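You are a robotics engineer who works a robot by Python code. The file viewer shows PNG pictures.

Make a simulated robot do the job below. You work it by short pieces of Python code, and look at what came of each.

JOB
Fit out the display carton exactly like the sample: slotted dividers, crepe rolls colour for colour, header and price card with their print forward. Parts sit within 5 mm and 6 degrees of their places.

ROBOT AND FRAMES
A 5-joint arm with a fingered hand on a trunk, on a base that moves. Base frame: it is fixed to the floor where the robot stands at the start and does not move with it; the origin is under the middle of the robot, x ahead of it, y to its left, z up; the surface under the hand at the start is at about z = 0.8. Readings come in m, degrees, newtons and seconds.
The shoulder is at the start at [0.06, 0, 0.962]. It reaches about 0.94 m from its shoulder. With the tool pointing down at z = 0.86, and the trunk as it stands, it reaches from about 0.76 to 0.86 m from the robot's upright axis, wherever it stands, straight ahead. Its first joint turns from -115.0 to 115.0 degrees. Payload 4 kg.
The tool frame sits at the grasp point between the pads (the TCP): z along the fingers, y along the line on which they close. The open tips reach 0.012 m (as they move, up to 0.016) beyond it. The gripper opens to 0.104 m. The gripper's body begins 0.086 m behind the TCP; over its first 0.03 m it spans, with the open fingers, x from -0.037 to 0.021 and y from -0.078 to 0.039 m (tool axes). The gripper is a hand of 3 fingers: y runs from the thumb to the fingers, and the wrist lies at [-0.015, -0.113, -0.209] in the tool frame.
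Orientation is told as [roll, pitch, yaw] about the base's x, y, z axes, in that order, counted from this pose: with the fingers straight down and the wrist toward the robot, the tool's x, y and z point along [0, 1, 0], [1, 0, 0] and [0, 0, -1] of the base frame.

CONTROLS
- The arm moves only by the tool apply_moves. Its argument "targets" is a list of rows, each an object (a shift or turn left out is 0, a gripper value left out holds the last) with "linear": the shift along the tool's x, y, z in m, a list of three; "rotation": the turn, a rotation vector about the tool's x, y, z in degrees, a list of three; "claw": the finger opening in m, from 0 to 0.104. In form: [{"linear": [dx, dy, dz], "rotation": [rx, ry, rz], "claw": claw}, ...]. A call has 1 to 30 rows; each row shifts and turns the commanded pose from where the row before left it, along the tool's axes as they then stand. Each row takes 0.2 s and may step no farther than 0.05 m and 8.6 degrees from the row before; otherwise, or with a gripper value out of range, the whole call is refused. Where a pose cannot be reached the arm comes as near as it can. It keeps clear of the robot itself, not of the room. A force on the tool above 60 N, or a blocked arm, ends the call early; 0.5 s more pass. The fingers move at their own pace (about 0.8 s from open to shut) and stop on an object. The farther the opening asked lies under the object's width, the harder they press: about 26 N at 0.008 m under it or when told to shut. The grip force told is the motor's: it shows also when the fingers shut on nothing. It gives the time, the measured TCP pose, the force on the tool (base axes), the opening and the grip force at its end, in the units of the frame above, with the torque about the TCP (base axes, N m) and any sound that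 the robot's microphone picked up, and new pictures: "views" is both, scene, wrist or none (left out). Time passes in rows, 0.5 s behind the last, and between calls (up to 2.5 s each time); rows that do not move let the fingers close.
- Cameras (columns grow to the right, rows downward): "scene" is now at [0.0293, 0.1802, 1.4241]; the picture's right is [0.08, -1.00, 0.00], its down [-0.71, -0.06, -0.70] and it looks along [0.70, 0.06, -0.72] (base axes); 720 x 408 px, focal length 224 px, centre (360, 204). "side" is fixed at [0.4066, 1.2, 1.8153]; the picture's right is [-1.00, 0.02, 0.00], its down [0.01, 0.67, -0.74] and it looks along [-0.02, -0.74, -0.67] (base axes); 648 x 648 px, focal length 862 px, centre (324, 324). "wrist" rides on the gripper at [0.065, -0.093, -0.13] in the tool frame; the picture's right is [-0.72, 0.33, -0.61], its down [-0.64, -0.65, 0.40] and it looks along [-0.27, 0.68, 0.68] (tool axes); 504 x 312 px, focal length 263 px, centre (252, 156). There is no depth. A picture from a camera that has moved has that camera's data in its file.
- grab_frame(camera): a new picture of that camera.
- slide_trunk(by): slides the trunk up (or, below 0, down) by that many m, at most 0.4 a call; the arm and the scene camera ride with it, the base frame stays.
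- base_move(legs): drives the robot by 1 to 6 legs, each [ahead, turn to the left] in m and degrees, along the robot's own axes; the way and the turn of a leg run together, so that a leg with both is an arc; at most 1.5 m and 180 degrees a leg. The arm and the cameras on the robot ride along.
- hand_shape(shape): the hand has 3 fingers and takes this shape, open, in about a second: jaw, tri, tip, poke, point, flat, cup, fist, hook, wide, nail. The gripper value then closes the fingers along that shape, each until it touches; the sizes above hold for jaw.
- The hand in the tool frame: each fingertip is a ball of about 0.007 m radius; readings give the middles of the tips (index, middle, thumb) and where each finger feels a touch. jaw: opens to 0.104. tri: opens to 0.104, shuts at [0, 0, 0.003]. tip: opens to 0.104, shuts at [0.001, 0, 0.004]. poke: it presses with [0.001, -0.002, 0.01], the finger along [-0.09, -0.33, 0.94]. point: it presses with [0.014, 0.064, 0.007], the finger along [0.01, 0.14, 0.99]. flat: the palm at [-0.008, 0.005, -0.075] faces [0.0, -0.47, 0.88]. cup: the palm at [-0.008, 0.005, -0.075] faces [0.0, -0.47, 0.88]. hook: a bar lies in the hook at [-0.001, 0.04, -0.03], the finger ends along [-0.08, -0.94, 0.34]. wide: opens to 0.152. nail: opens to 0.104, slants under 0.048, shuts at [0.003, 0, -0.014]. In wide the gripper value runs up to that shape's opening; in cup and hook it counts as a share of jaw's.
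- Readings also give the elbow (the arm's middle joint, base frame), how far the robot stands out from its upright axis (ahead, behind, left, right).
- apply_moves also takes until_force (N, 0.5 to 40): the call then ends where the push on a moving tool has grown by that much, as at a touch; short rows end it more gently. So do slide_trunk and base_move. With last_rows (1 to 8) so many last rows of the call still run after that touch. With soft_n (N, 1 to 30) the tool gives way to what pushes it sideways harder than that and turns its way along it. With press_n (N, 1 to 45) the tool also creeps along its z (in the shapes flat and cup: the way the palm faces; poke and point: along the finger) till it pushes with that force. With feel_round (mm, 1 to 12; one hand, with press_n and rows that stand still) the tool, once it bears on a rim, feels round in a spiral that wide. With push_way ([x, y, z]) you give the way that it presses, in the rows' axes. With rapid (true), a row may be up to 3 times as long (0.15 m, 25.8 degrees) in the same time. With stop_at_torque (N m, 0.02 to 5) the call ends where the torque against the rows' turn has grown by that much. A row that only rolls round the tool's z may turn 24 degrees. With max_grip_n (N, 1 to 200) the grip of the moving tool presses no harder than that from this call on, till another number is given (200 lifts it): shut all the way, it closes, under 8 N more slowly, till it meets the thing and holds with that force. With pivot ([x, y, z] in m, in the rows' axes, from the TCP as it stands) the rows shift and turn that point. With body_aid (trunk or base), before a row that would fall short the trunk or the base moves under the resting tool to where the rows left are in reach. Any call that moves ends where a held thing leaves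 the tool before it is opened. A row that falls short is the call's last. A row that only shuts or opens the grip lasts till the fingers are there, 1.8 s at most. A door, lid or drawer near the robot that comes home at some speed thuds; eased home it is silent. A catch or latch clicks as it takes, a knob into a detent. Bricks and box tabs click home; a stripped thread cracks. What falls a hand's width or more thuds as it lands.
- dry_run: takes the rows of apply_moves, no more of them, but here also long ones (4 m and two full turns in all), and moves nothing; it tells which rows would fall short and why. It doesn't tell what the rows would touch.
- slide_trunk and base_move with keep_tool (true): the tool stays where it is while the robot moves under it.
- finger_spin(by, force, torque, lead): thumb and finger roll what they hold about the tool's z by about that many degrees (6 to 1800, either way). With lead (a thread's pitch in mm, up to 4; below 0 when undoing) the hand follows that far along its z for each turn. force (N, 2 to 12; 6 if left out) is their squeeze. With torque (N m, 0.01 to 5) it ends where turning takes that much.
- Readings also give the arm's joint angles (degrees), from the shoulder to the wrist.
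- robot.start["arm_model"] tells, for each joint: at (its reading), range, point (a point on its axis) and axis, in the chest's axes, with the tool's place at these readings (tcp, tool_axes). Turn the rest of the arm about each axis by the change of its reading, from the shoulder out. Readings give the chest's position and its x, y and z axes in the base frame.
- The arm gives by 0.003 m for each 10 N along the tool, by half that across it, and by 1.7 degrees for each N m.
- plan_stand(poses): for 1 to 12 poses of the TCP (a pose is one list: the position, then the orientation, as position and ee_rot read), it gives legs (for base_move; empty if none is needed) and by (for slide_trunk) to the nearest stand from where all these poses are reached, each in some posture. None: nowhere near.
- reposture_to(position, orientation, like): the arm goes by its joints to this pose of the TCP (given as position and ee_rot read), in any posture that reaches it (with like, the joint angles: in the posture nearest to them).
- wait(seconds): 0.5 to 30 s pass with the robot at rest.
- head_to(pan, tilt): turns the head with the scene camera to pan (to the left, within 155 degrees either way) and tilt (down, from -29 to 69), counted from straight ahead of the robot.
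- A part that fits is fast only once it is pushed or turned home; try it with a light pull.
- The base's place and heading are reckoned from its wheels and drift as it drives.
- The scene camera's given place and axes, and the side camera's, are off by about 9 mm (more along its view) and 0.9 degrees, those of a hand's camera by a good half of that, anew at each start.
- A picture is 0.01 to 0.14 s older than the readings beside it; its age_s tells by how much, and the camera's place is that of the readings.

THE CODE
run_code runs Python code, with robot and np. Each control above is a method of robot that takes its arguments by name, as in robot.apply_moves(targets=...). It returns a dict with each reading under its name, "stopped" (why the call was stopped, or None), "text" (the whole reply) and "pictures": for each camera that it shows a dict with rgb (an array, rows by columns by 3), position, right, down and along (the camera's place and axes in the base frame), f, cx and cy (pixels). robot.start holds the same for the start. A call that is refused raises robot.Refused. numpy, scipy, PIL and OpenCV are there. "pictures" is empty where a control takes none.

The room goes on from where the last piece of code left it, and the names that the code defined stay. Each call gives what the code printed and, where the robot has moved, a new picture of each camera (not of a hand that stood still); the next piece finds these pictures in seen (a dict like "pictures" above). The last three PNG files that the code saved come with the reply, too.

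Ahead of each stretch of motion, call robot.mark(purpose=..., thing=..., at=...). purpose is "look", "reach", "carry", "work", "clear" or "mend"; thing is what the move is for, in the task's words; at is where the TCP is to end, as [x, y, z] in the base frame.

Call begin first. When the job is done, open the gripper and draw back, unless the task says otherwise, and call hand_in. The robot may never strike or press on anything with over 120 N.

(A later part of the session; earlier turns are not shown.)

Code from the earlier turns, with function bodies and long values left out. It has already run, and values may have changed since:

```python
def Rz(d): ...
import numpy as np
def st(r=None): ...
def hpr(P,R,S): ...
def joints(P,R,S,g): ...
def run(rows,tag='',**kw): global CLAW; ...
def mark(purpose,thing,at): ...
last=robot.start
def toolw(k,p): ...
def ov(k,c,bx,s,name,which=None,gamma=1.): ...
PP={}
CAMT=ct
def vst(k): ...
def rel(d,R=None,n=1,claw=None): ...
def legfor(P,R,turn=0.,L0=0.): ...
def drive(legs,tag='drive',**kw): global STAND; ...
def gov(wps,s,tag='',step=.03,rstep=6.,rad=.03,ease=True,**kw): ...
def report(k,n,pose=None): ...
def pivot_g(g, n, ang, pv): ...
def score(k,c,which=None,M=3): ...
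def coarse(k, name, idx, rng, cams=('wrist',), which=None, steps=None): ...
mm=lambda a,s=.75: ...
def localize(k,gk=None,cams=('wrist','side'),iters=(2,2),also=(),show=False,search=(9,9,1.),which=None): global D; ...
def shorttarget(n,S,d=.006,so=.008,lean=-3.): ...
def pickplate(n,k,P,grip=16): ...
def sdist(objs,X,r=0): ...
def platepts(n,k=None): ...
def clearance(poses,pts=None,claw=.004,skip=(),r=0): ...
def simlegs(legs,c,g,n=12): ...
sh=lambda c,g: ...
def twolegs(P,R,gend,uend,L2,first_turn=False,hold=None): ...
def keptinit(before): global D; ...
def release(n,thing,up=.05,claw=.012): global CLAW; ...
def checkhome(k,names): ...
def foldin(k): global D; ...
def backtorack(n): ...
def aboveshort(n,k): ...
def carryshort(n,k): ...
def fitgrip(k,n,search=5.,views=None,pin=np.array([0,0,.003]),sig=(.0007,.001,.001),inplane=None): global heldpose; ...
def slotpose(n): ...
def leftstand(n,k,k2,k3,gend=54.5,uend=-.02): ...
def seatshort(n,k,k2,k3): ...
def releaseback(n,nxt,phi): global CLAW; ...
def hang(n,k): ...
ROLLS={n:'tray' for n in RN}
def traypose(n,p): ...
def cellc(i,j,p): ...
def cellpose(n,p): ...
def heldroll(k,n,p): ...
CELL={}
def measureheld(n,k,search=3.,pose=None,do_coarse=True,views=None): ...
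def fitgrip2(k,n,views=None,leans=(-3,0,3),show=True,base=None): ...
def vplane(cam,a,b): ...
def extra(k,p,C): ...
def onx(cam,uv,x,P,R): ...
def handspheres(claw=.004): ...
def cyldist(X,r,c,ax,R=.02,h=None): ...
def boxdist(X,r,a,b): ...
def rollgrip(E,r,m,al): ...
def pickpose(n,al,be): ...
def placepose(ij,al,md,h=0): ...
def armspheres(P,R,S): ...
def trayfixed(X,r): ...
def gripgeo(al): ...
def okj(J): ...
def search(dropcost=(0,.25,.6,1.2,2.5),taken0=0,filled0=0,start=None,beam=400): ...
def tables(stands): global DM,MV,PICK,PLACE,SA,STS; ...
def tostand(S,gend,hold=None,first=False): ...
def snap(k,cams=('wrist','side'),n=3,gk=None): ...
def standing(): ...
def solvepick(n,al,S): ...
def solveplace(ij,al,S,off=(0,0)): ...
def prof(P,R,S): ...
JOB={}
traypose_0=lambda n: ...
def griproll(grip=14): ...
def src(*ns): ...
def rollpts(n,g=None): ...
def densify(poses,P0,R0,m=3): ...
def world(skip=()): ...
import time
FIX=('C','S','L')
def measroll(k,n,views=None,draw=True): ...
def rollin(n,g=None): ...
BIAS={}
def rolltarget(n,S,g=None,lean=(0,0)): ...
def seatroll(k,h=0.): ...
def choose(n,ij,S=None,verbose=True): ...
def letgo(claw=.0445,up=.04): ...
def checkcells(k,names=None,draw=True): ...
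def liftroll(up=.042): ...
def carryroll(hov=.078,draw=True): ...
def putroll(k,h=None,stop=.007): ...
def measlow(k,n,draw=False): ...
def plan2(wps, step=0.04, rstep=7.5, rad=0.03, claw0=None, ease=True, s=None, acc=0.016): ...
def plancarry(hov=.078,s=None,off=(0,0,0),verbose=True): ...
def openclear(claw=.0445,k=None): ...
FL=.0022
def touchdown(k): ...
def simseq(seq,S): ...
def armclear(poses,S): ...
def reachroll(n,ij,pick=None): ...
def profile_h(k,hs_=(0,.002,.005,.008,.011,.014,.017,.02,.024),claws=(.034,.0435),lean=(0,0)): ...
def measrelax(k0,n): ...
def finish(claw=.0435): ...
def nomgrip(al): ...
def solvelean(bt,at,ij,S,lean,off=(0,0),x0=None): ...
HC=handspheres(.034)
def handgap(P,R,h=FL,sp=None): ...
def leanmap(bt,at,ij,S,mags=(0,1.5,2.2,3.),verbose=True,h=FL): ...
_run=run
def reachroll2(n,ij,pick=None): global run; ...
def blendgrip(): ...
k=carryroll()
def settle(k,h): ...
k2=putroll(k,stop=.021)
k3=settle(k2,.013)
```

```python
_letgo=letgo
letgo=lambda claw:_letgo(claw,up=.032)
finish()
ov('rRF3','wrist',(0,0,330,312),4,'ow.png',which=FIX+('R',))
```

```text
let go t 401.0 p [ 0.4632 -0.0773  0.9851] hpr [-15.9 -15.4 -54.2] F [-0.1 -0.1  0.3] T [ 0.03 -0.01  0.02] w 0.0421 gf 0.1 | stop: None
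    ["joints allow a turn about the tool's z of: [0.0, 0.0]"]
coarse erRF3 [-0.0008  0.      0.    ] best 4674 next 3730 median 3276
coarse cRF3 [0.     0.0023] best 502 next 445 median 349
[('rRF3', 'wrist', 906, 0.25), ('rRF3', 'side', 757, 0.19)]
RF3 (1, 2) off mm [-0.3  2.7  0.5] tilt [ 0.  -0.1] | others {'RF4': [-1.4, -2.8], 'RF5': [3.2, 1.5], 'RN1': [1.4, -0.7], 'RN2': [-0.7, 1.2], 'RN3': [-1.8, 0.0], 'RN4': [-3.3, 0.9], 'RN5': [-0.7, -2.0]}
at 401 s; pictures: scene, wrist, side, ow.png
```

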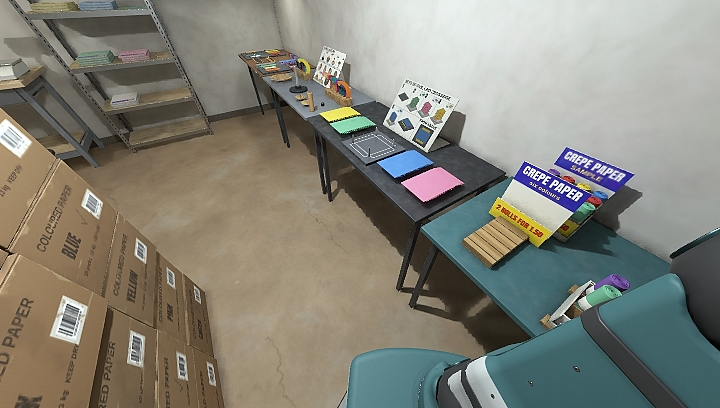

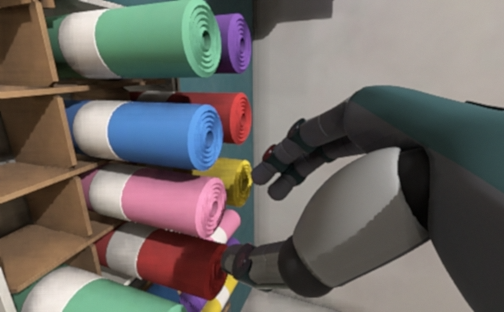

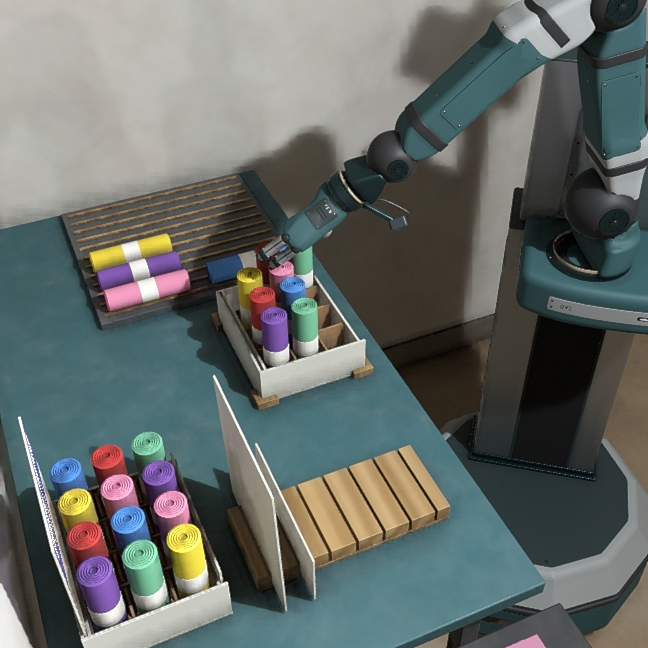

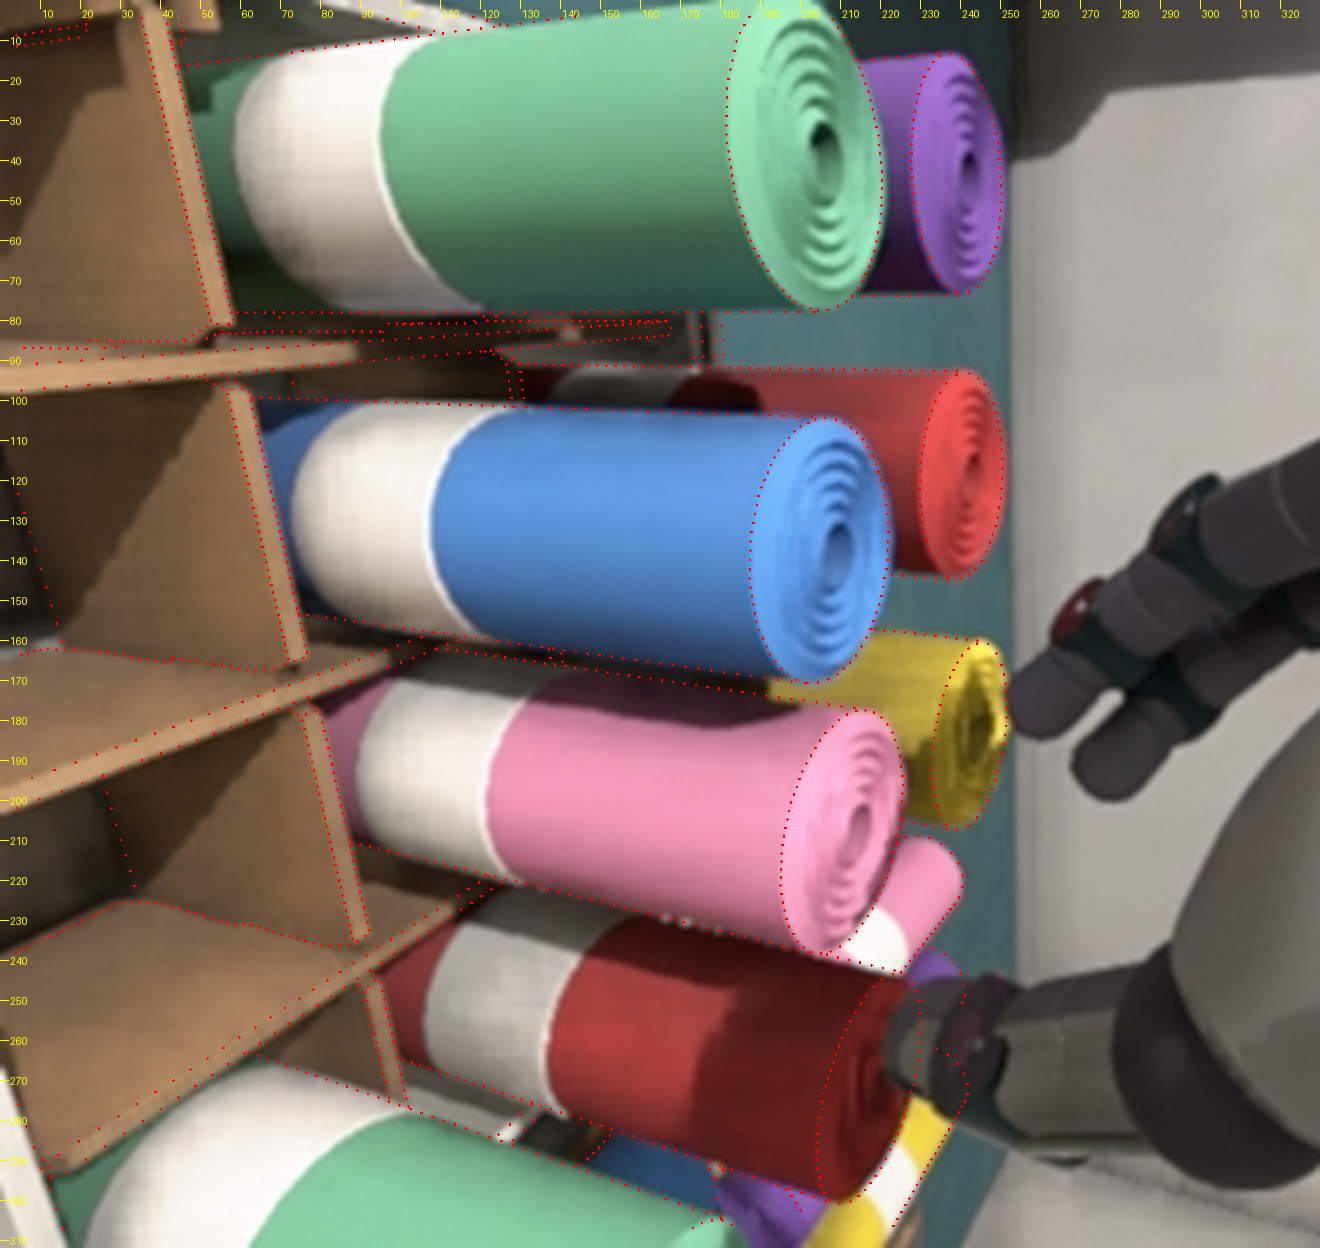

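```python
S=st()['S']; a=solvepick('RN0',57,S); b=solveplace((2,3),57+2,S); print({k_:v for k_,v in a.items() if k_!='R'},b['md'],b['h'])
k=reachroll2('RN0',(2,3),pick=(a,b))
```

```text
{'al': 57, 'be': -3.3609845314261517, 'P': array([ 0.3994, -0.2602,  0.8379]), 'fix': np.float64(0.00538617096911919), 'mt': 0.05, 'mc': np.float64(0.04774218514512043)} -75.78524030585328 0.021
rows 21 zt 0.04 clearance 0.0193 0.0199 arm 0.125
above RN0 t 405.6 p [ 0.3997 -0.2602  0.8761] hpr [-43.1 -29.7  66.1] F [-0.1  0.2 -0.4] T [-0.   -0.01  0.01] w 0.0444 gf 0.0 | stop: None
    ["joints allow a turn about the tool's z of: [0.0, 0.0]"]
coarse eaRN0 [-0.0015  0.0008] best 2218 next 2157 median 1718
[('aRN0', 'wrist', 307, 0.41), ('aRN0', 'side', 734, 0.23)]
e [-3.3  1.   1.4] [0.16 0.   0.05] roll off [-0.0009  0.0004 -0.1639] to go mm [  3.7  -0.8 -39.3] turn left [-1.18 -0.25  0.16]
at 406 s; pictures: scene, wrist, side, ow.png
```

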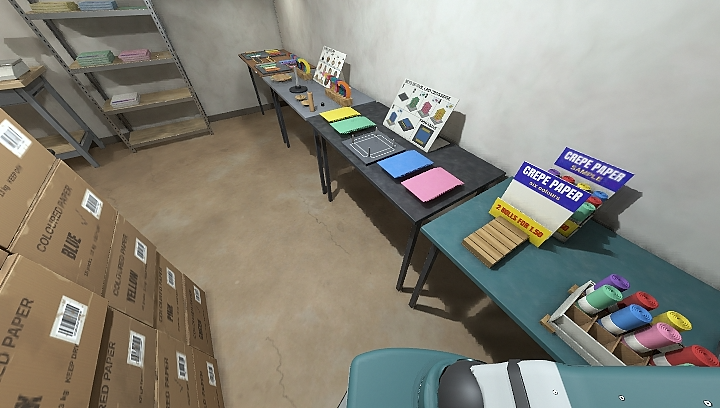

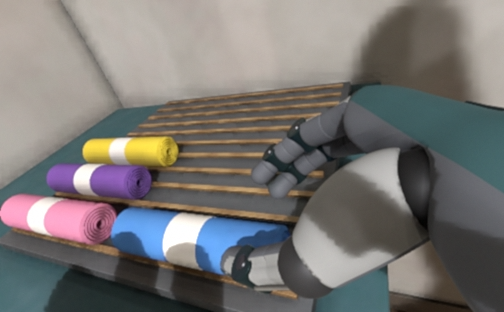

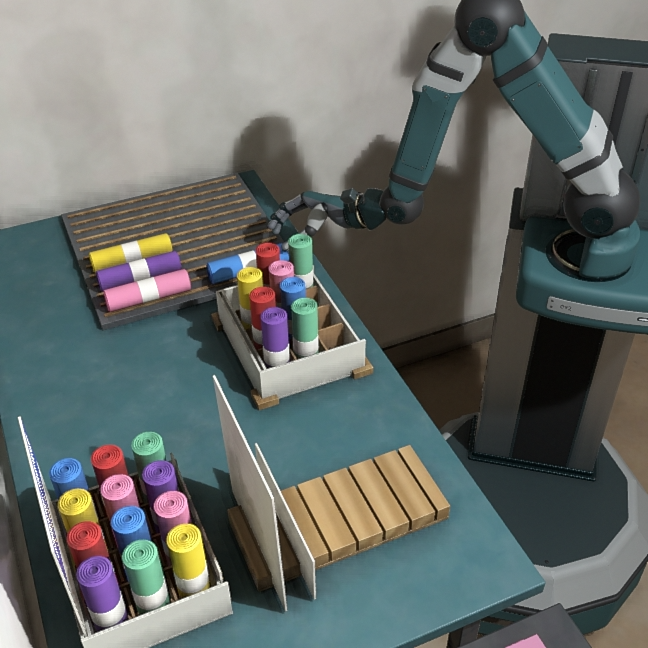

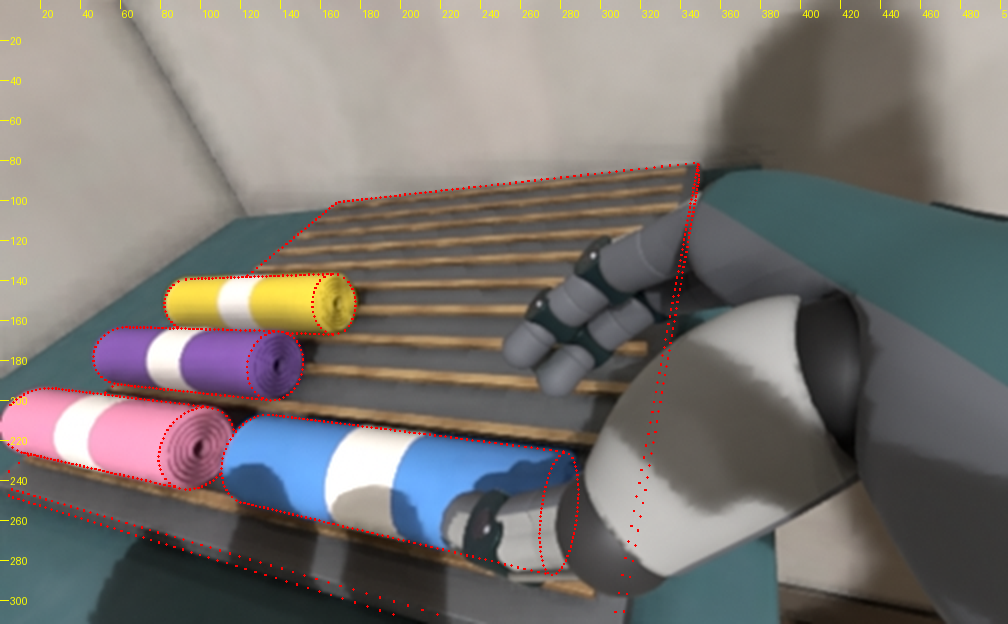

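```python
griproll(); liftroll()
assert last['grip_width']>.03
blendgrip()
k=carryroll(); profile_h(k); profile_h(k,lean=(2,0))
```

```text
down t 408.1 p [ 0.4035 -0.2626  0.8357] hpr [-43.  -29.7  66.1] F [-0.7 -0.2 -0.1] T [-0.03 -0.02  0.04] w 0.0444 gf 0.1 | stop: None
    ["joints allow a turn about the tool's z of: [0.0, 0.0]"]
shut t 409.4 p [ 0.4035 -0.2626  0.8358] hpr [-43.  -29.7  66.1] F [0.6 1.4 0.2] T [-0.   -0.03 -0.03] w 0.0323 gf 14.5 | stop: None
    ['mean force: [-0.04, -0.15, 0.12]', 'touch: [[0.0061, 0.02, 0.0041], [-0.0107, 0.0179, 0.0026], [-0.0002, -0.019, 0.0036]]', "joints allow a turn about the tool's z of: [0.0, 0.0]"]
[[0.0059, 0.0237, 0.0036], [-0.0125, 0.0229, 0.004], [-0.0002, -0.0239, 0.003]]
lift RN0 t 410.6 p [ 0.4037 -0.2633  0.8773] hpr [-43.1 -29.5  66.3] F [ 0.6 -0.  -1.3] T [ 0.01  0.01 -0.02] w 0.0319 gf 12.6 | stop: None
    ['touch: [[0.0062, 0.0197, 0.0043], [-0.0096, 0.0178, 0.0027], [-0.0005, -0.0194, 0.0027]]', "joints allow a turn about the tool's z of: [0.0, 0.0]"]
coarse gRN0 [-0.001 -0.002 -1.25  -1.   ] best 783 next 759 median 609
[('lRN0', 'wrist', 365, 0.3), ('lRN0', 'side', 586, 0.22)]
g [1.3 1.5 3.4] [-2.97 -1.26]
blend [ 0.0013  0.0015  0.0028 -2.3924 -1.2979]
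carry rows 22 zc 0.105 f1 0.3 clear far 23.0 all: roll 7.3 hand 39.8 J [ 73.2   0.6 100.6 -50.9 -43.3   0.3] [ 95.6  29.4 135.5  25.8  64.5   0.5]
hover RN0 t 415.5 p [ 0.5144 -0.129   1.0235] hpr [-20.1 -10.7 -42.9] F [-0.1  0.2  0.2] T [-0.    0.02  0.01] w 0.0321 gf 13.1 | stop: None
    ['touch: [[0.0059, 0.02, 0.0034], [-0.0084, 0.0176, 0.0029], [0.0024, -0.0195, 0.0033]]', "joints allow a turn about the tool's z of: [0.0, 0.0]"]
coarse ebRN0 [ 0.     -0.0008 -0.0008] best 2879 next 2085 median 1795
coarse gRN0 [ 2. -2.] best 418 next 407 median 382
[('bRN0', 'wrist', 580, 0.22), ('bRN0', 'side', 816, 0.2)]
e [-0.2 -0.4 -0.3] [-0.06  0.01 -0.02] g [-0.7  0.9 -0.1] [-2.95 -0.31]
bottom off mm [-0.1  4.5 81.5] top off [-3.6  5.1] tilt 1.4
0.034 0:-8.1(13,s24) 2:-8.1(13,s24) 5:-5.8(13,s24) 8:-4.4(13,s23) 11:-3.3(13,s23) 14:-0.9(13,s23) 17:0.4(13,s22) 20:2.2(13,s22) 24:5.4(13,s22)
0.0435 0:-10.9(13,s24) 2:-8.9(13,s24) 5:-8.2(13,s23) 8:-7.7(13,s23) 11:-4.7(13,s23) 14:-4.4(13,s22) 17:-2.7(13,s22) 20:-0.0(13,s22) 24:3.8(13,s22)
0.034 0:-4.3(13,s25) 2:-3.0(13,s24) 5:-2.1(13,s24) 8:-0.1(13,s24) 11:1.4(13,s23) 14:3.0(13,s23) 17:5.1(13,s22) 20:6.4(13,s22) 24:9.0(13,s22)
0.0435 0:-6.6(13,s24) 2:-6.6(13,s24) 5:-4.5(13,s24) 8:-3.2(13,s23) 11:-1.8(13,s23) 14:0.3(13,s22) 17:1.5(13,s22) 20:3.4(13,s22) 24:6.5(13,s22)
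at 415 s; pictures: scene, wrist, side, ow.png, os.png
```

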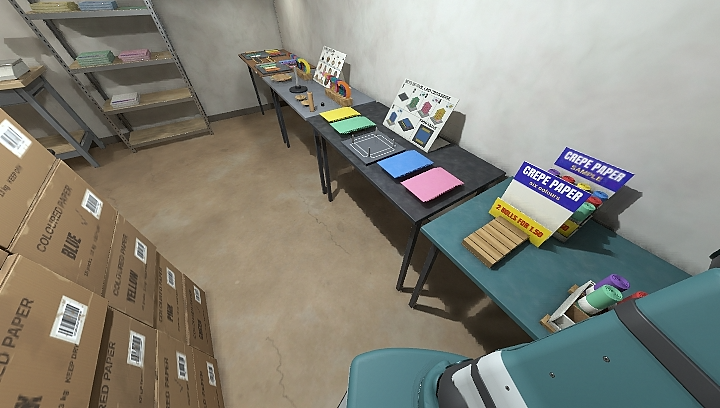

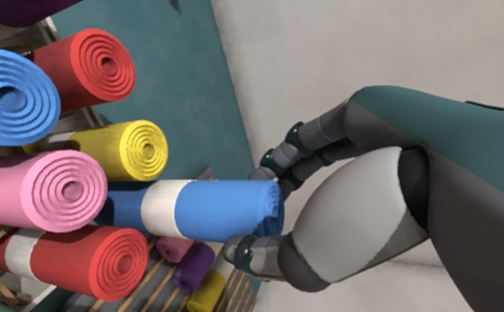

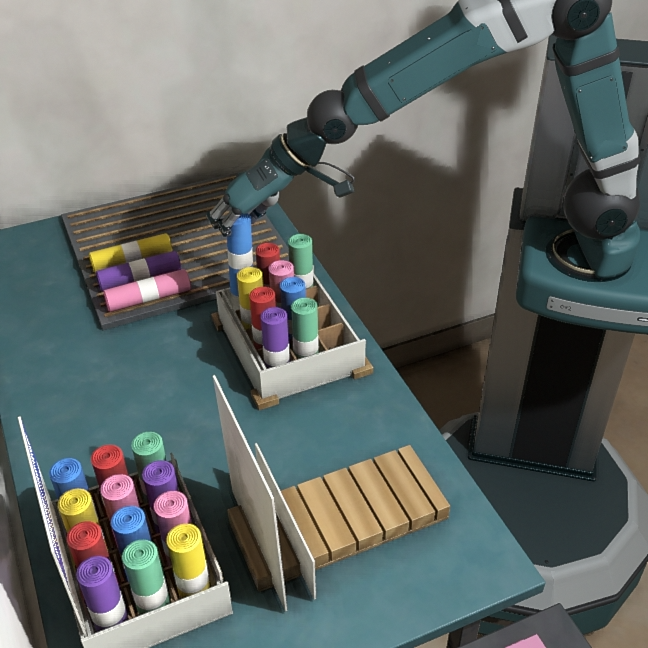

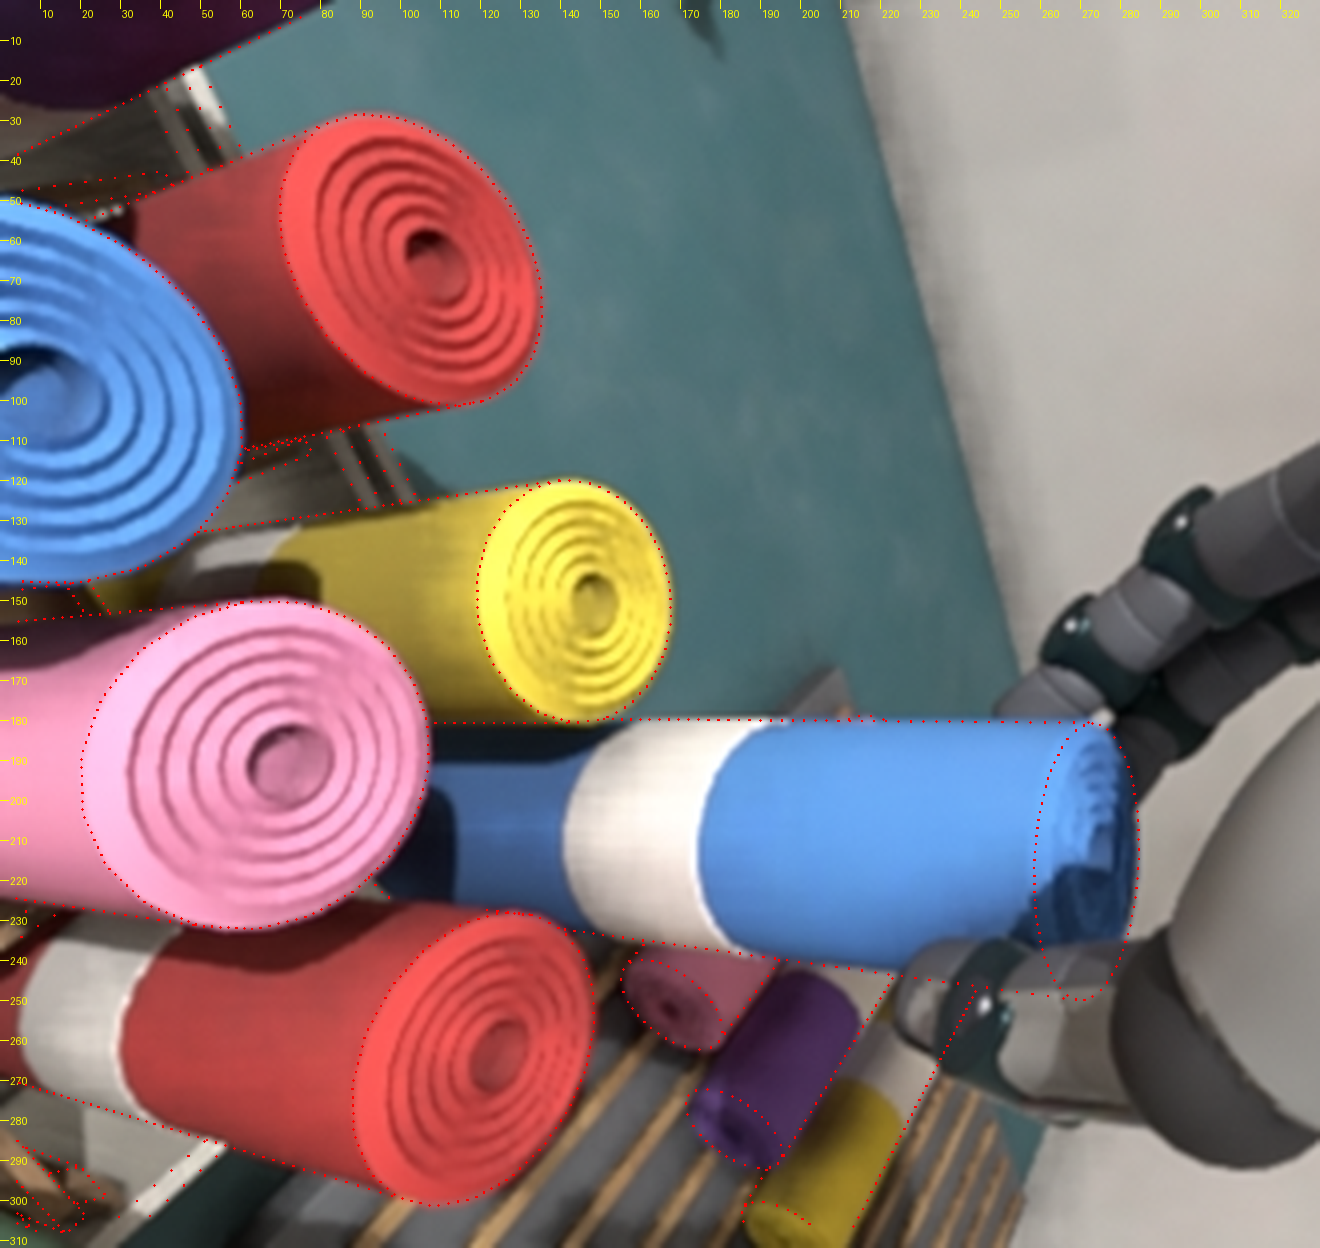

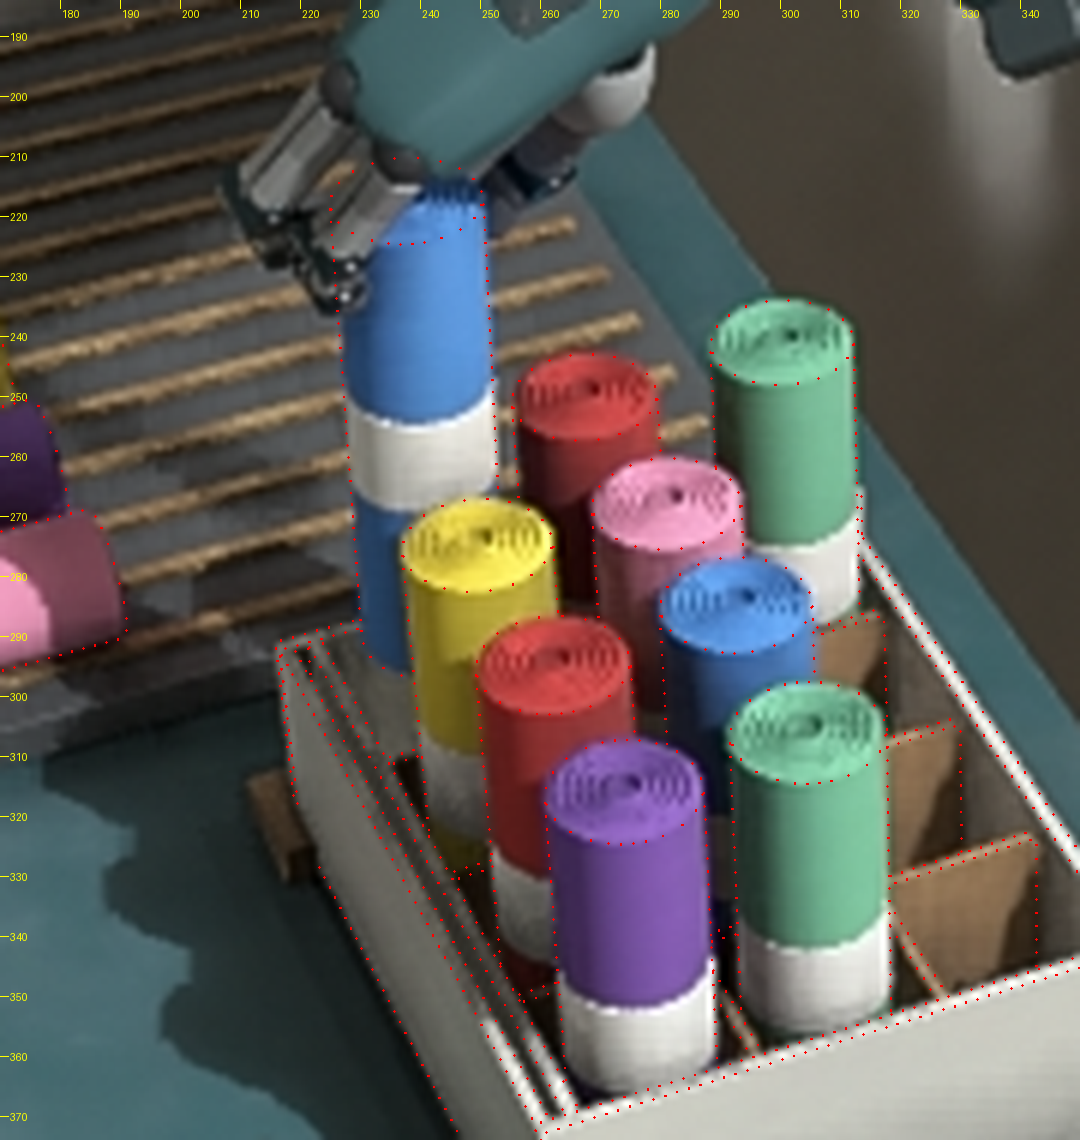

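```python
LEAN={}
_rt=rolltarget
def rolltarget(n,S,g=None,lean=None): return _rt(n,S,g,LEAN.get(CELL[n],(0,0)) if lean is None else lean)
def settle(k,h):
    n=JOB['n']; P,R=toolw(k,PP); b=JOB['bot']; l=np.radians(LEAN.get(CELL[n],(0,0)))*PP['hr']; d=np.r_[BIAS.get(CELL[n],(0,0))-(b[:2]*.65+(JOB['top'][:2]-l)*.35),0]; hh=b[2]-h
    run(rel(d+[0,0,-hh*.4],R,1)+rel([0,0,-hh*.6],R,2),'last bit',until_force=2.5,max_grip_n=3)
    k3='t'+n+'_'; snap(k3); PP['e'+k3]=PP['e'+k].copy(); measlow(k3,n); P,R=toolw(k3,PP); print('gap closed %.1f open %.1f'%(handgap(P,R,0,HC)*1e3,handgap(P,R,0,handspheres(.0415))*1e3)); return k3
LEAN[2,3]=(2.1,0); profile_h(k,lean=LEAN[2,3])
P,R,pr=rolltarget('RN0',vst(k)['S']); print('camera at',P+[0,0,.012]+R@CAMT,'gap',handgap(P,R,.012,HC[-4:]),'body',handgap(P,R,.012,HC[-12:-4]))
assert handgap(P,R,.012,HC[-12:])>.012
k2=putroll(k,stop=.021)
assert np.linalg.norm(JOB['bot'][:2])<.0045
k3=settle(k2,.013)
```

```text
0.034 0:-4.1(13,s25) 2:-2.7(13,s24) 5:-1.8(13,s24) 8:0.1(13,s24) 11:1.6(13,s23) 14:3.2(13,s23) 17:5.3(13,s22) 20:6.6(13,s22) 24:9.2(13,s22)
0.0435 0:-6.4(13,s24) 2:-6.3(13,s24) 5:-4.3(13,s24) 8:-3.0(13,s23) 11:-1.6(13,s23) 14:0.6(13,s22) 17:1.7(13,s22) 20:3.6(13,s22) 24:6.7(13,s22)
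camera at [ 0.4074 -0.0395  1.0373] gap 0.07810440455758802 body 0.05220248565872379
rows 7 roll clear 0.0039 hand 0.0041
lower t 418.6 p [ 0.5233 -0.1362  0.9645] hpr [-20.3  -7.5 -44.8] F [ 0.2  0.1 -0.5] T [ 0.02 -0.01 -0.02] w 0.0321 gf 12.5 | stop: None
    ['touch: [[0.0067, 0.0183, 0.0043], [-0.0089, 0.0177, 0.003], [0.0006, -0.0186, 0.0025]]', "joints allow a turn about the tool's z of: [0.0, 0.0]"]
coarse esRN0 [-0.0008  0.0008 -0.0008] best 2877 next 1823 median 1638
[('sRN0', 'wrist', 590, 0.33), ('sRN0', 'side', 784, 0.19)]
e [-0.9  0.  -1.7] [ 0.08  0.13 -0.11] bottom off mm [-1.1 -1.6 21.1] top off [ 4.3 -1. ]
last bit t 419.7 p [ 0.5234 -0.1341  0.9534] hpr [-20.1  -7.4 -44.6] F [-0.4  1.1 -0.2] T [ 0.02 -0.01  0.04] w 0.0336 gf 3.0 | stop: None
    ['touch: [[0.0055, 0.0188, 0.0045], [-0.0099, 0.0178, 0.0034], [0.0018, -0.0205, 0.0029]]', "joints allow a turn about the tool's z of: [0.0, 0.0]"]
coarse etRN0_ [0.0008 0.     0.0015] best 2701 next 1871 median 1523
[('tRN0_', 'wrist', 559, 0.35), ('tRN0_', 'side', 782, 0.19)]
e [-0.4 -0.2 -0.1] [ 0.05  0.13 -0.11] bottom off mm [-0.4  0.2 12.4] top off [5.2 0.4]
gap closed 2.3 open -0.1
at 420 s; pictures: scene, wrist, side
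```

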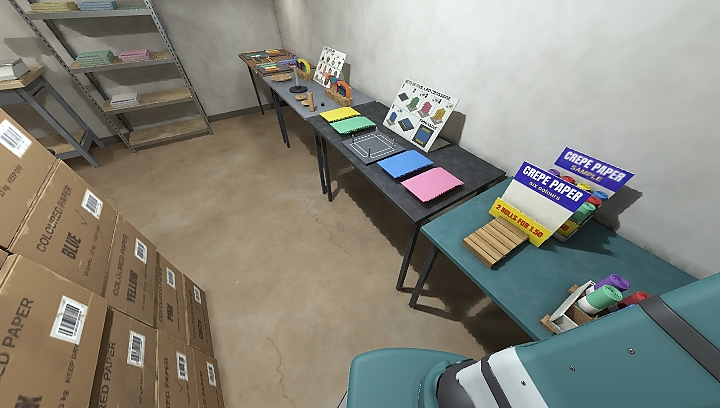

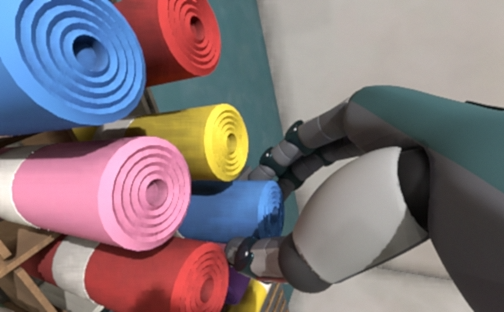

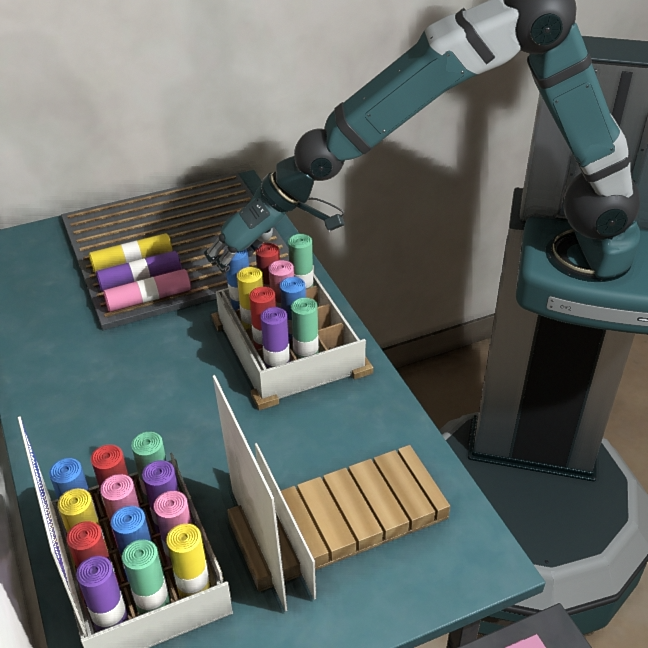

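```python
finish()
ov('rRN0','wrist',(0,0,330,312),4,'ow.png',which=FIX+('R',))
```

```text
let go t 421.7 p [ 0.527  -0.1334  0.9862] hpr [-19.9  -7.5 -44.5] F [-0.2  0.3 -0.8] T [-0.03 -0.02 -0.02] w 0.0421 gf 0.0 | stop: None
    ["joints allow a turn about the tool's z of: [0.0, 0.0]"]
coarse erRN0 [-0.0008  0.      0.0015] best 3220 next 2537 median 2006
coarse cRN0 [-0.0008  0.0008] best 492 next 391 median 324
[('rRN0', 'wrist', 701, 0.23), ('rRN0', 'side', 808, 0.19)]
RN0 (2, 3) off mm [-0.7  1.3  0.4] tilt [-0.1  0.1] | others {'RF3': [-0.1, 2.7], 'RF4': [-1.6, -3.0], 'RF5': [2.8, 1.4], 'RN1': [1.3, -1.0], 'RN2': [-0.7, 1.2], 'RN3': [-1.9, 0.3], 'RN4': [-3.7, 0.7], 'RN5': [-0.9, -1.7]}
at 422 s; pictures: scene, wrist, side, ow.png
```

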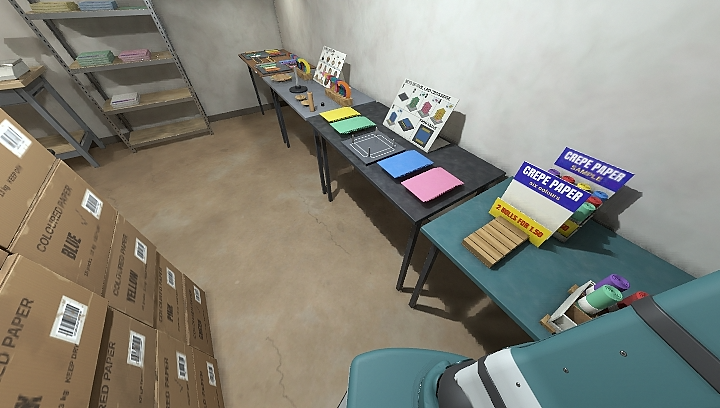

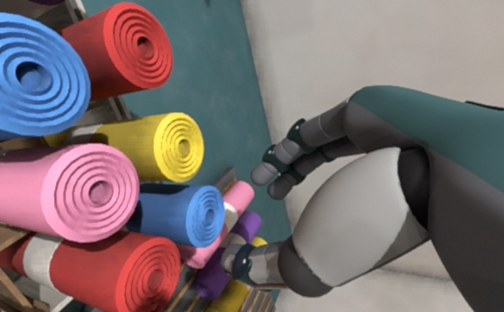

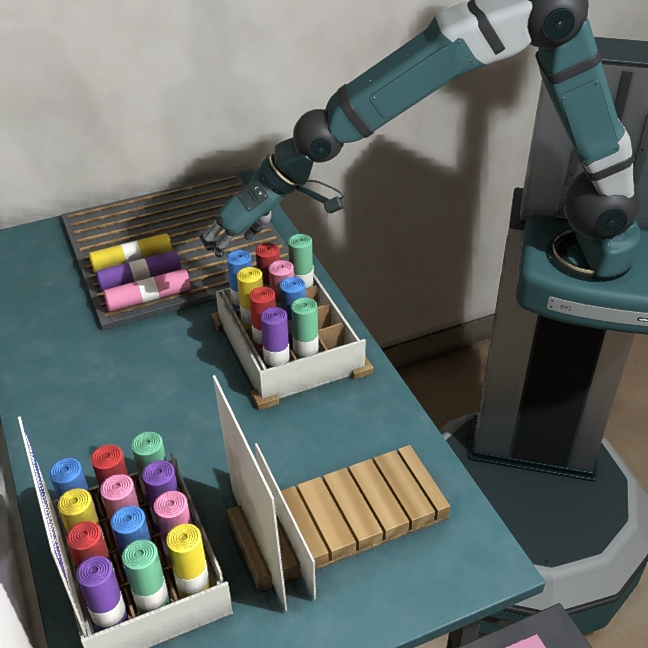

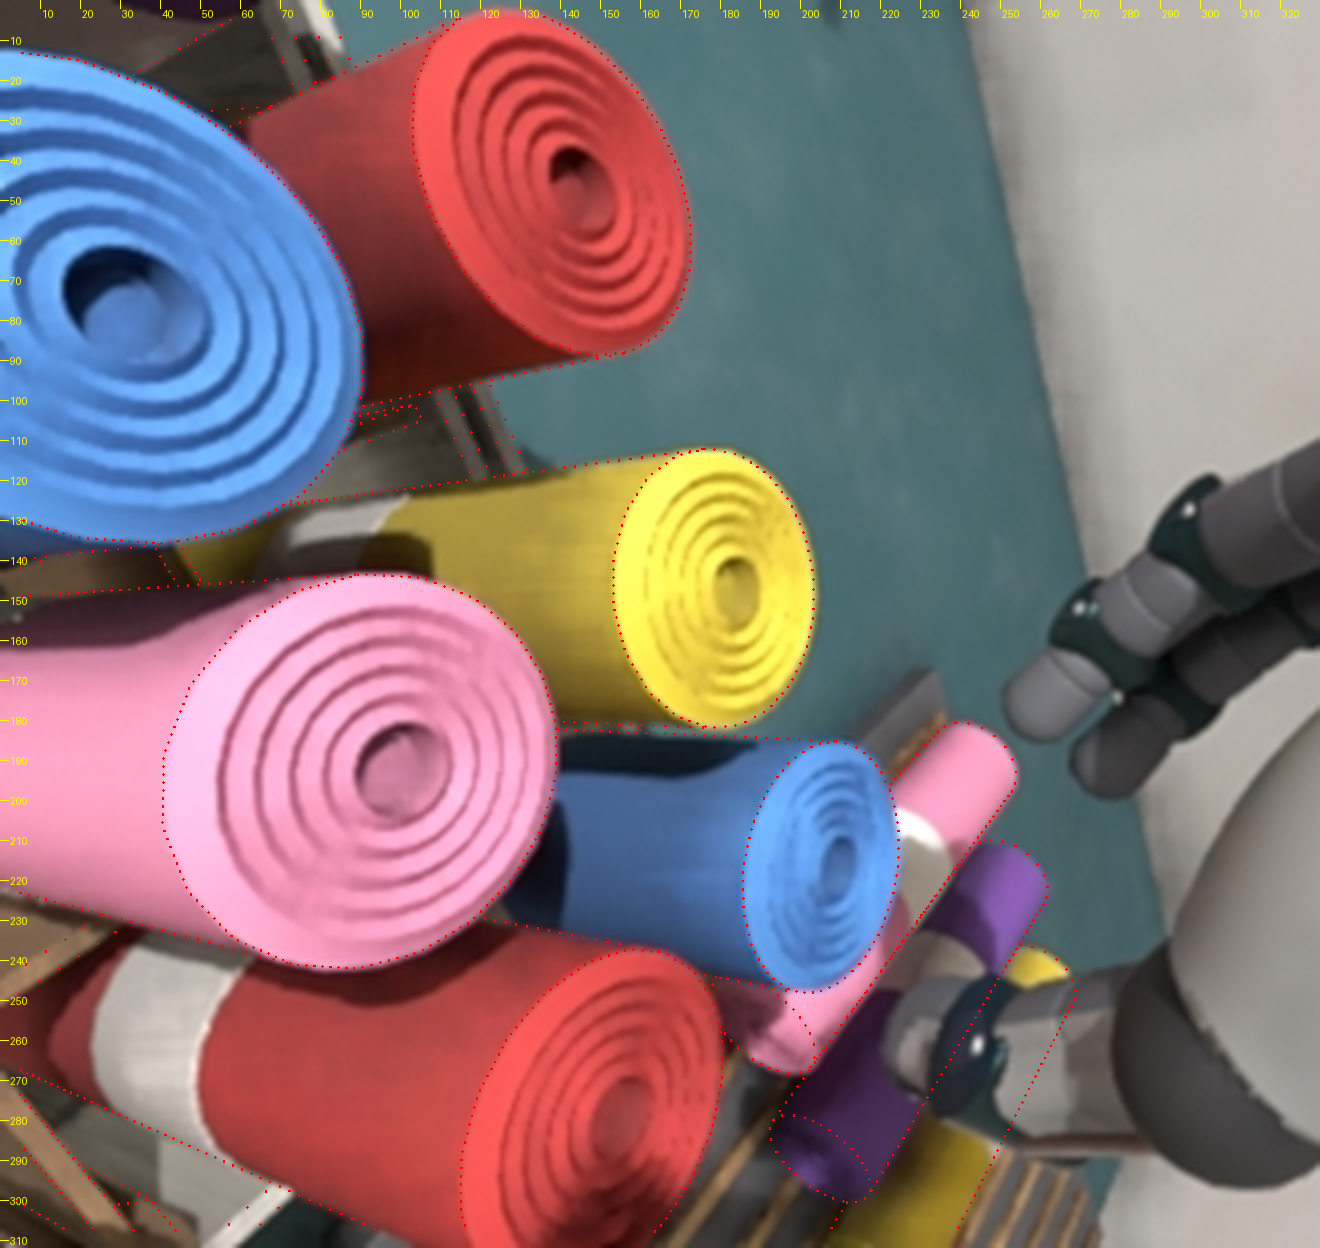

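```python
BIAS[0,1]=(.001,.0007); BIAS[0,2]=(.001,-.0007)
def picks(n,S):
    out=[]
    for al in range(30,61,2):
        a=solvepick(n,al,S)
        if a is not None and a['fix']>.0015 and a['mt']>.0019 and a['mc']>.010: out.append(a)
    return out
def placeq(al,ij,S,mg=2.2):
    bt,at=nomgrip(al); best=None
    for a in [None]+list(range(0,360,45)):
        l=np.zeros(2) if a is None else mg*np.array([np.cos(np.radians(a)),np.sin(np.radians(a))]); P,R,x=solvelean(bt,at,ij,S,l,BIAS.get(ij,(0,0)))
        if not(okj(joints(P,R,S,45)) and okj(joints(P+[0,0,.18],R,S,45)+[0,3,0,0,0,0])): continue
        d=handgap(P,R,FL,HC); h=next((hh for hh in np.arange(0,.03,.001) if handgap(P,R,FL+hh,HC)>.0015),.03)
        sc=min(d,.003)-h*3-(0 if a is None else .0005)
        if best is None or sc>best[0]: best=(sc,a,d,h)
    return best
def simfront(stands):
    R0=dict(ROLLS); C0=dict(CELL); added=[]
    try:
        for n,ij in (('RF2',(0,0)),('RF1',(0,2)),('RF0',(0,1))):
            print(n,ij)
            for S in stands:
                S=np.r_[S,1.04]; A=picks(n,S)
                if not A: print('  ',S[:2],'no pick'); continue
                Q=[(placeq(a['al'],ij,S),a) for a in (A[0],A[len(A)//2],A[-1])]; Q=[q for q in Q if q[0]]
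                if not Q: print('  ',S[:2],'al',A[0]['al'],A[-1]['al'],'no place'); continue
                q,a=max(Q,key=lambda t:t[0][0]); print('  ',S[:2],'al %d..%d best %d lean dir %s gap %.1f drop %.0f | pick heading %.0f mc %.0f'%(A[0]['al'],A[-1]['al'],a['al'],q[1],q[2]*1e3,q[3]*1e3,hpr(a['P'],a['R'],S)[0],a['mc']*1e3))
            ROLLS[n]='cell'; CELL[n]=ij; PP['c'+n]=np.r_[BIAS.get(ij,(0,0)),0,0,0]; added.append('c'+n)
    finally:
        ROLLS.clear(); ROLLS.update(R0); CELL.clear(); CELL.update(C0)
        for a in added: del PP[a]
t0=time.time(); simfront([(-.018,.082),(.012,.122),(.03,.146),(-.01,.16),(.01,.19),(-.03,.21),(.02,.24),(.03,.29)]); print(time.time()-t0)
```

```text
RF2 (0, 0)
   [-0.018  0.082] no pick
   [0.012 0.122] al 44 46 no place
   [0.03  0.146] al 36 42 no place
   [-0.01  0.16] al 42 46 no place
   [0.01 0.19] al 34 40 no place
   [-0.03  0.21] al 40..42 best 42 lean dir 90 gap 3.4 drop 0 | pick heading -46 mc 43
   [0.02 0.24] al 34 36 no place
   [0.03 0.29] no pick
RF1 (0, 2)
   [-0.018  0.082] no pick
   [0.012 0.122] no pick
   [0.03  0.146] al 50..50 best 50 lean dir 270 gap -4.6 drop 15 | pick heading -43 mc 16
   [-0.01  0.16] no pick
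   [0.01 0.19] al 44..48 best 48 lean dir 180 gap -2.9 drop 6 | pick heading -44 mc 13
   [-0.03  0.21] al 48..48 best 48 lean dir 180 gap -2.9 drop 6 | pick heading -43 mc 12
   [0.02 0.24] al 34..42 best 42 lean dir 180 gap -3.1 drop 6 | pick heading -47 mc 20
   [0.03 0.29] al 32..38 best 38 lean dir 180 gap -3.4 drop 6 | pick heading -50 mc 20
RF0 (0, 1)
   [-0.018  0.082] no pick
   [0.012 0.122] no pick
   [0.03  0.146] no pick
   [-0.01  0.16] no pick
   [0.01 0.19] no pick
   [-0.03  0.21] no pick
   [0.02 0.24] no pick
   [0.03 0.29] al 34..34 best 34 lean dir 225 gap -4.5 drop 9 | pick heading -47 mc 18
11.46082329750061
at 422 s; pictures: none, as the robot has not moved
```

```python
print([(j['at'],j['range']) for j in robot.start['arm_model']['joints']] if 'joints' in robot.start['arm_model'] else robot.start['arm_model'])
def scan(us,vs,z):
    R0=dict(ROLLS); C0=dict(CELL); added=[]; res={}
    try:
        for n,ij in (('RF2',(0,0)),('RF1',(0,2)),('RF0',(0,1))):
            for u in us:
                for v in vs:
                    S=np.array([u,v,z]); A=picks(n,S); t='   --   '
                    if A:
                        Q=[(placeq(a['al'],ij,S),a) for a in ([A[0],A[-1]] if len(A)>1 else A)]; Q=[q for q in Q if q[0]]; t='noplace '
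                        if Q: q,a=max(Q,key=lambda t:t[0][0]); t='a%d d%2.0f  '%(a['al'],q[3]*1e3)
                    res[n,u,v]=t
            ROLLS[n]='cell'; CELL[n]=ij; PP['c'+n]=np.r_[BIAS.get(ij,(0,0)),0,0,0]; added.append('c'+n)
    finally:
        ROLLS.clear(); ROLLS.update(R0); CELL.clear(); CELL.update(C0)
        for a in added: del PP[a]
    print('z',z,'u',us)
    for v in vs: print(v,' | '.join(''.join(res[n,u,v] for u in us) for n in ('RF2','RF1','RF0')))
t0=time.time(); scan((-.02,.01,.04),(.16,.19,.22,.25,.28,.31),1.11); print(time.time()-t0)
```

```text
{'at': [-35.08, 20.74, 0.0, 81.31, 0.0, 40.94, 0.57], 'range': [[-112.0, 112.0], [-18.0, 155.0], [0.0, 0.0], [2.0, 147.0], [0.0, 0.0], [-115.0, 115.0], [-172.0, 172.0]], 'point': [[0.06, -0.0001, -0.0999], [0.06, -0.0002, 0.0001], [0.0895, 0.0205, 0.0953], [0.1869, 0.089, 0.3042], [0.2841, 0.1572, 0.3171], [0.4771, 0.2928, 0.2667], [0.5116, 0.317, 0.2108]], 'axis': [[0.0, 0.0002, -1.0], [-0.5747, 0.8184, 0.0001], [0.0, 0.0, 0.0], [-0.5747, 0.8184, 0.0001], [0.0, 0.0, 0.0], [-0.5747, 0.8184, 0.0001], [0.4926, 0.346, -0.7985]], 'slides': [False, False, False, False, False, False, False], 'tcp': [0.5612, 0.3707, 0.0576], 'tool_axes': [[-0.5682, 0.8229, 0.0061], [0.8229, 0.5682, 0.0002], [-0.0033, 0.0051, -1.0]]}
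z 1.11 u (-0.02, 0.01, 0.04)
0.16 noplace noplace noplace  |    --   a52 d 5  noplace  |    --      --      --   
0.19 a44 d12  noplace noplace  | a50 d 6  a48 d 6  a44 d25   |    --      --      --   
0.22    --   noplace noplace  | a48 d 5  a38 d 6  a42 d 7   |    --      --      --   
0.25    --      --   noplace  | a44 d 6  a42 d 5  a40 d 6   |    --      --      --   
0.28    --      --      --    | a42 d 5  a40 d 6  a38 d 6   |    --      --   a34 d25  
0.31    --      --      --    |    --      --   a36 d 8   |    --   a34 d 7  a34 d 6  
19.465089082717896
at 422 s; pictures: none, as the robot has not moved
```

```python
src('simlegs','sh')
s=st(); print(s['S'],s['g'])
for S in ((-.035,.2),(-.03,.205),(-.04,.19)):
    S=np.r_[S,1.04]; A=picks('RF2',S); print(S,[(a['al'],round(a['fix']*1e3,1),round(a['mt']*1e3,1),joints(a['P'],a['R'],S,56).round(0)[:3].tolist(),placeq(a['al'],(0,0),S)) for a in A])
def turndrive(S,gend):
    s=st(); tgt=np.array(S[:2])-.06*np.array([np.cos(np.radians(gend)),np.sin(np.radians(gend))]); d=tgt-s['c'][:2]; g1=np.degrees(np.arctan2(d[1],d[0]))
    return [[0.,float(g1-s['g'])],[float(np.linalg.norm(d)),0.],[0.,float(gend-g1)]]
def sweep(legs):
    s=st(); path=simlegs(legs,s['c'],s['g']); ps=[]
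    for c,g in path:
        Q=Rz(g-s['g']); ps.append((np.r_[c[:2],s['c'][2]]+Q@(s['p']-s['c']),Q@s['R']))
    return ps
legs=turndrive((-.035,.2),56); print(legs); ps=sweep(legs); clearance(ps,claw=.042); print(np.array([p for p,_ in ps])[::4].round(3))
```

```text
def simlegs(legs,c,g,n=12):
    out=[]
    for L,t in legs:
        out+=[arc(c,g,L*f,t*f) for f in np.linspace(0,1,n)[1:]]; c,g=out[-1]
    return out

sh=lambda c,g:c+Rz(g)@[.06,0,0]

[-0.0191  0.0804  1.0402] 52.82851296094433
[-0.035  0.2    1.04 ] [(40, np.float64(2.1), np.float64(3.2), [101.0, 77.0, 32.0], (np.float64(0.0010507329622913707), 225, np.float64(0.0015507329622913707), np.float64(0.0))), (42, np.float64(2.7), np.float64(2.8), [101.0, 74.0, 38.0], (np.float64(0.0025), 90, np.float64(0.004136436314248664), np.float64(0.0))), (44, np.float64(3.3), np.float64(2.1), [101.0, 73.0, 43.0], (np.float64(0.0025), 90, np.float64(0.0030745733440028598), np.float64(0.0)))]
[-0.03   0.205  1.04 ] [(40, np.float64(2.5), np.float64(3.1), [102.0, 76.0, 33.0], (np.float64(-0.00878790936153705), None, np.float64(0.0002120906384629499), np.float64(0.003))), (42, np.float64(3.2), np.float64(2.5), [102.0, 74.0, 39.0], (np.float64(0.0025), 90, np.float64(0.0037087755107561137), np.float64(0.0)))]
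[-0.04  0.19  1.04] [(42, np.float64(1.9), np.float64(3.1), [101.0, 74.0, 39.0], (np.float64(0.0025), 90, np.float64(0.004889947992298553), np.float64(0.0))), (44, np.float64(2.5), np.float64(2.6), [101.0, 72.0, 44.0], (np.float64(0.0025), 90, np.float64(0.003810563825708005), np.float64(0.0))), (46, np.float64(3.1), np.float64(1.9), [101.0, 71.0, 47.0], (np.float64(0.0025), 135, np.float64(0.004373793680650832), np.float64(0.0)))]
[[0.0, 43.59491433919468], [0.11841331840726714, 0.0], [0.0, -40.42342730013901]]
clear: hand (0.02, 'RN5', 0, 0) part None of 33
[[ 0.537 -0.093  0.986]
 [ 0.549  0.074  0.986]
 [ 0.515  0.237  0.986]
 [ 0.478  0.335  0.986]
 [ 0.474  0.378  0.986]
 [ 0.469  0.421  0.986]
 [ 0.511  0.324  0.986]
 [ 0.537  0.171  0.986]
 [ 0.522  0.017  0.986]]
at 422 s; pictures: none, as the robot has not moved
```

```python
mark('reach','yellow crepe roll',pickpose('RF2',42,5)[0])
drive(legs)
k='52'; snap(k); localize(k,search=(10,10,1.5)); print(st()['S'],st()['g'])
ov(k,'wrist',(0,0,504,312),2,'ow.png')
```

```text
drive t 426.9 p [0.52   0.0192 0.9875] hpr [-16.8  -7.4 -44.6] F [-0.4 -0.   0. ] T [-0.02 -0.02  0.  ] w 0.0421 gf 0.1 | stop: None
   base [-0.0681  0.1508  1.0389] 56.26
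coarse e52 [-0.0003 -0.001  -0.25  ] best 2261 next 2210 median 1137
[('52', 'wrist', 277, 0.27), ('52', 'side', 1021, 0.17)]
D [ 0.0154 -0.0028 -0.2838] e [-0.  -0.  -0.6] 
[-0.0349  0.1991  1.0389] 56.292791161741135
at 427 s; pictures: scene, wrist, side, ow.png
```

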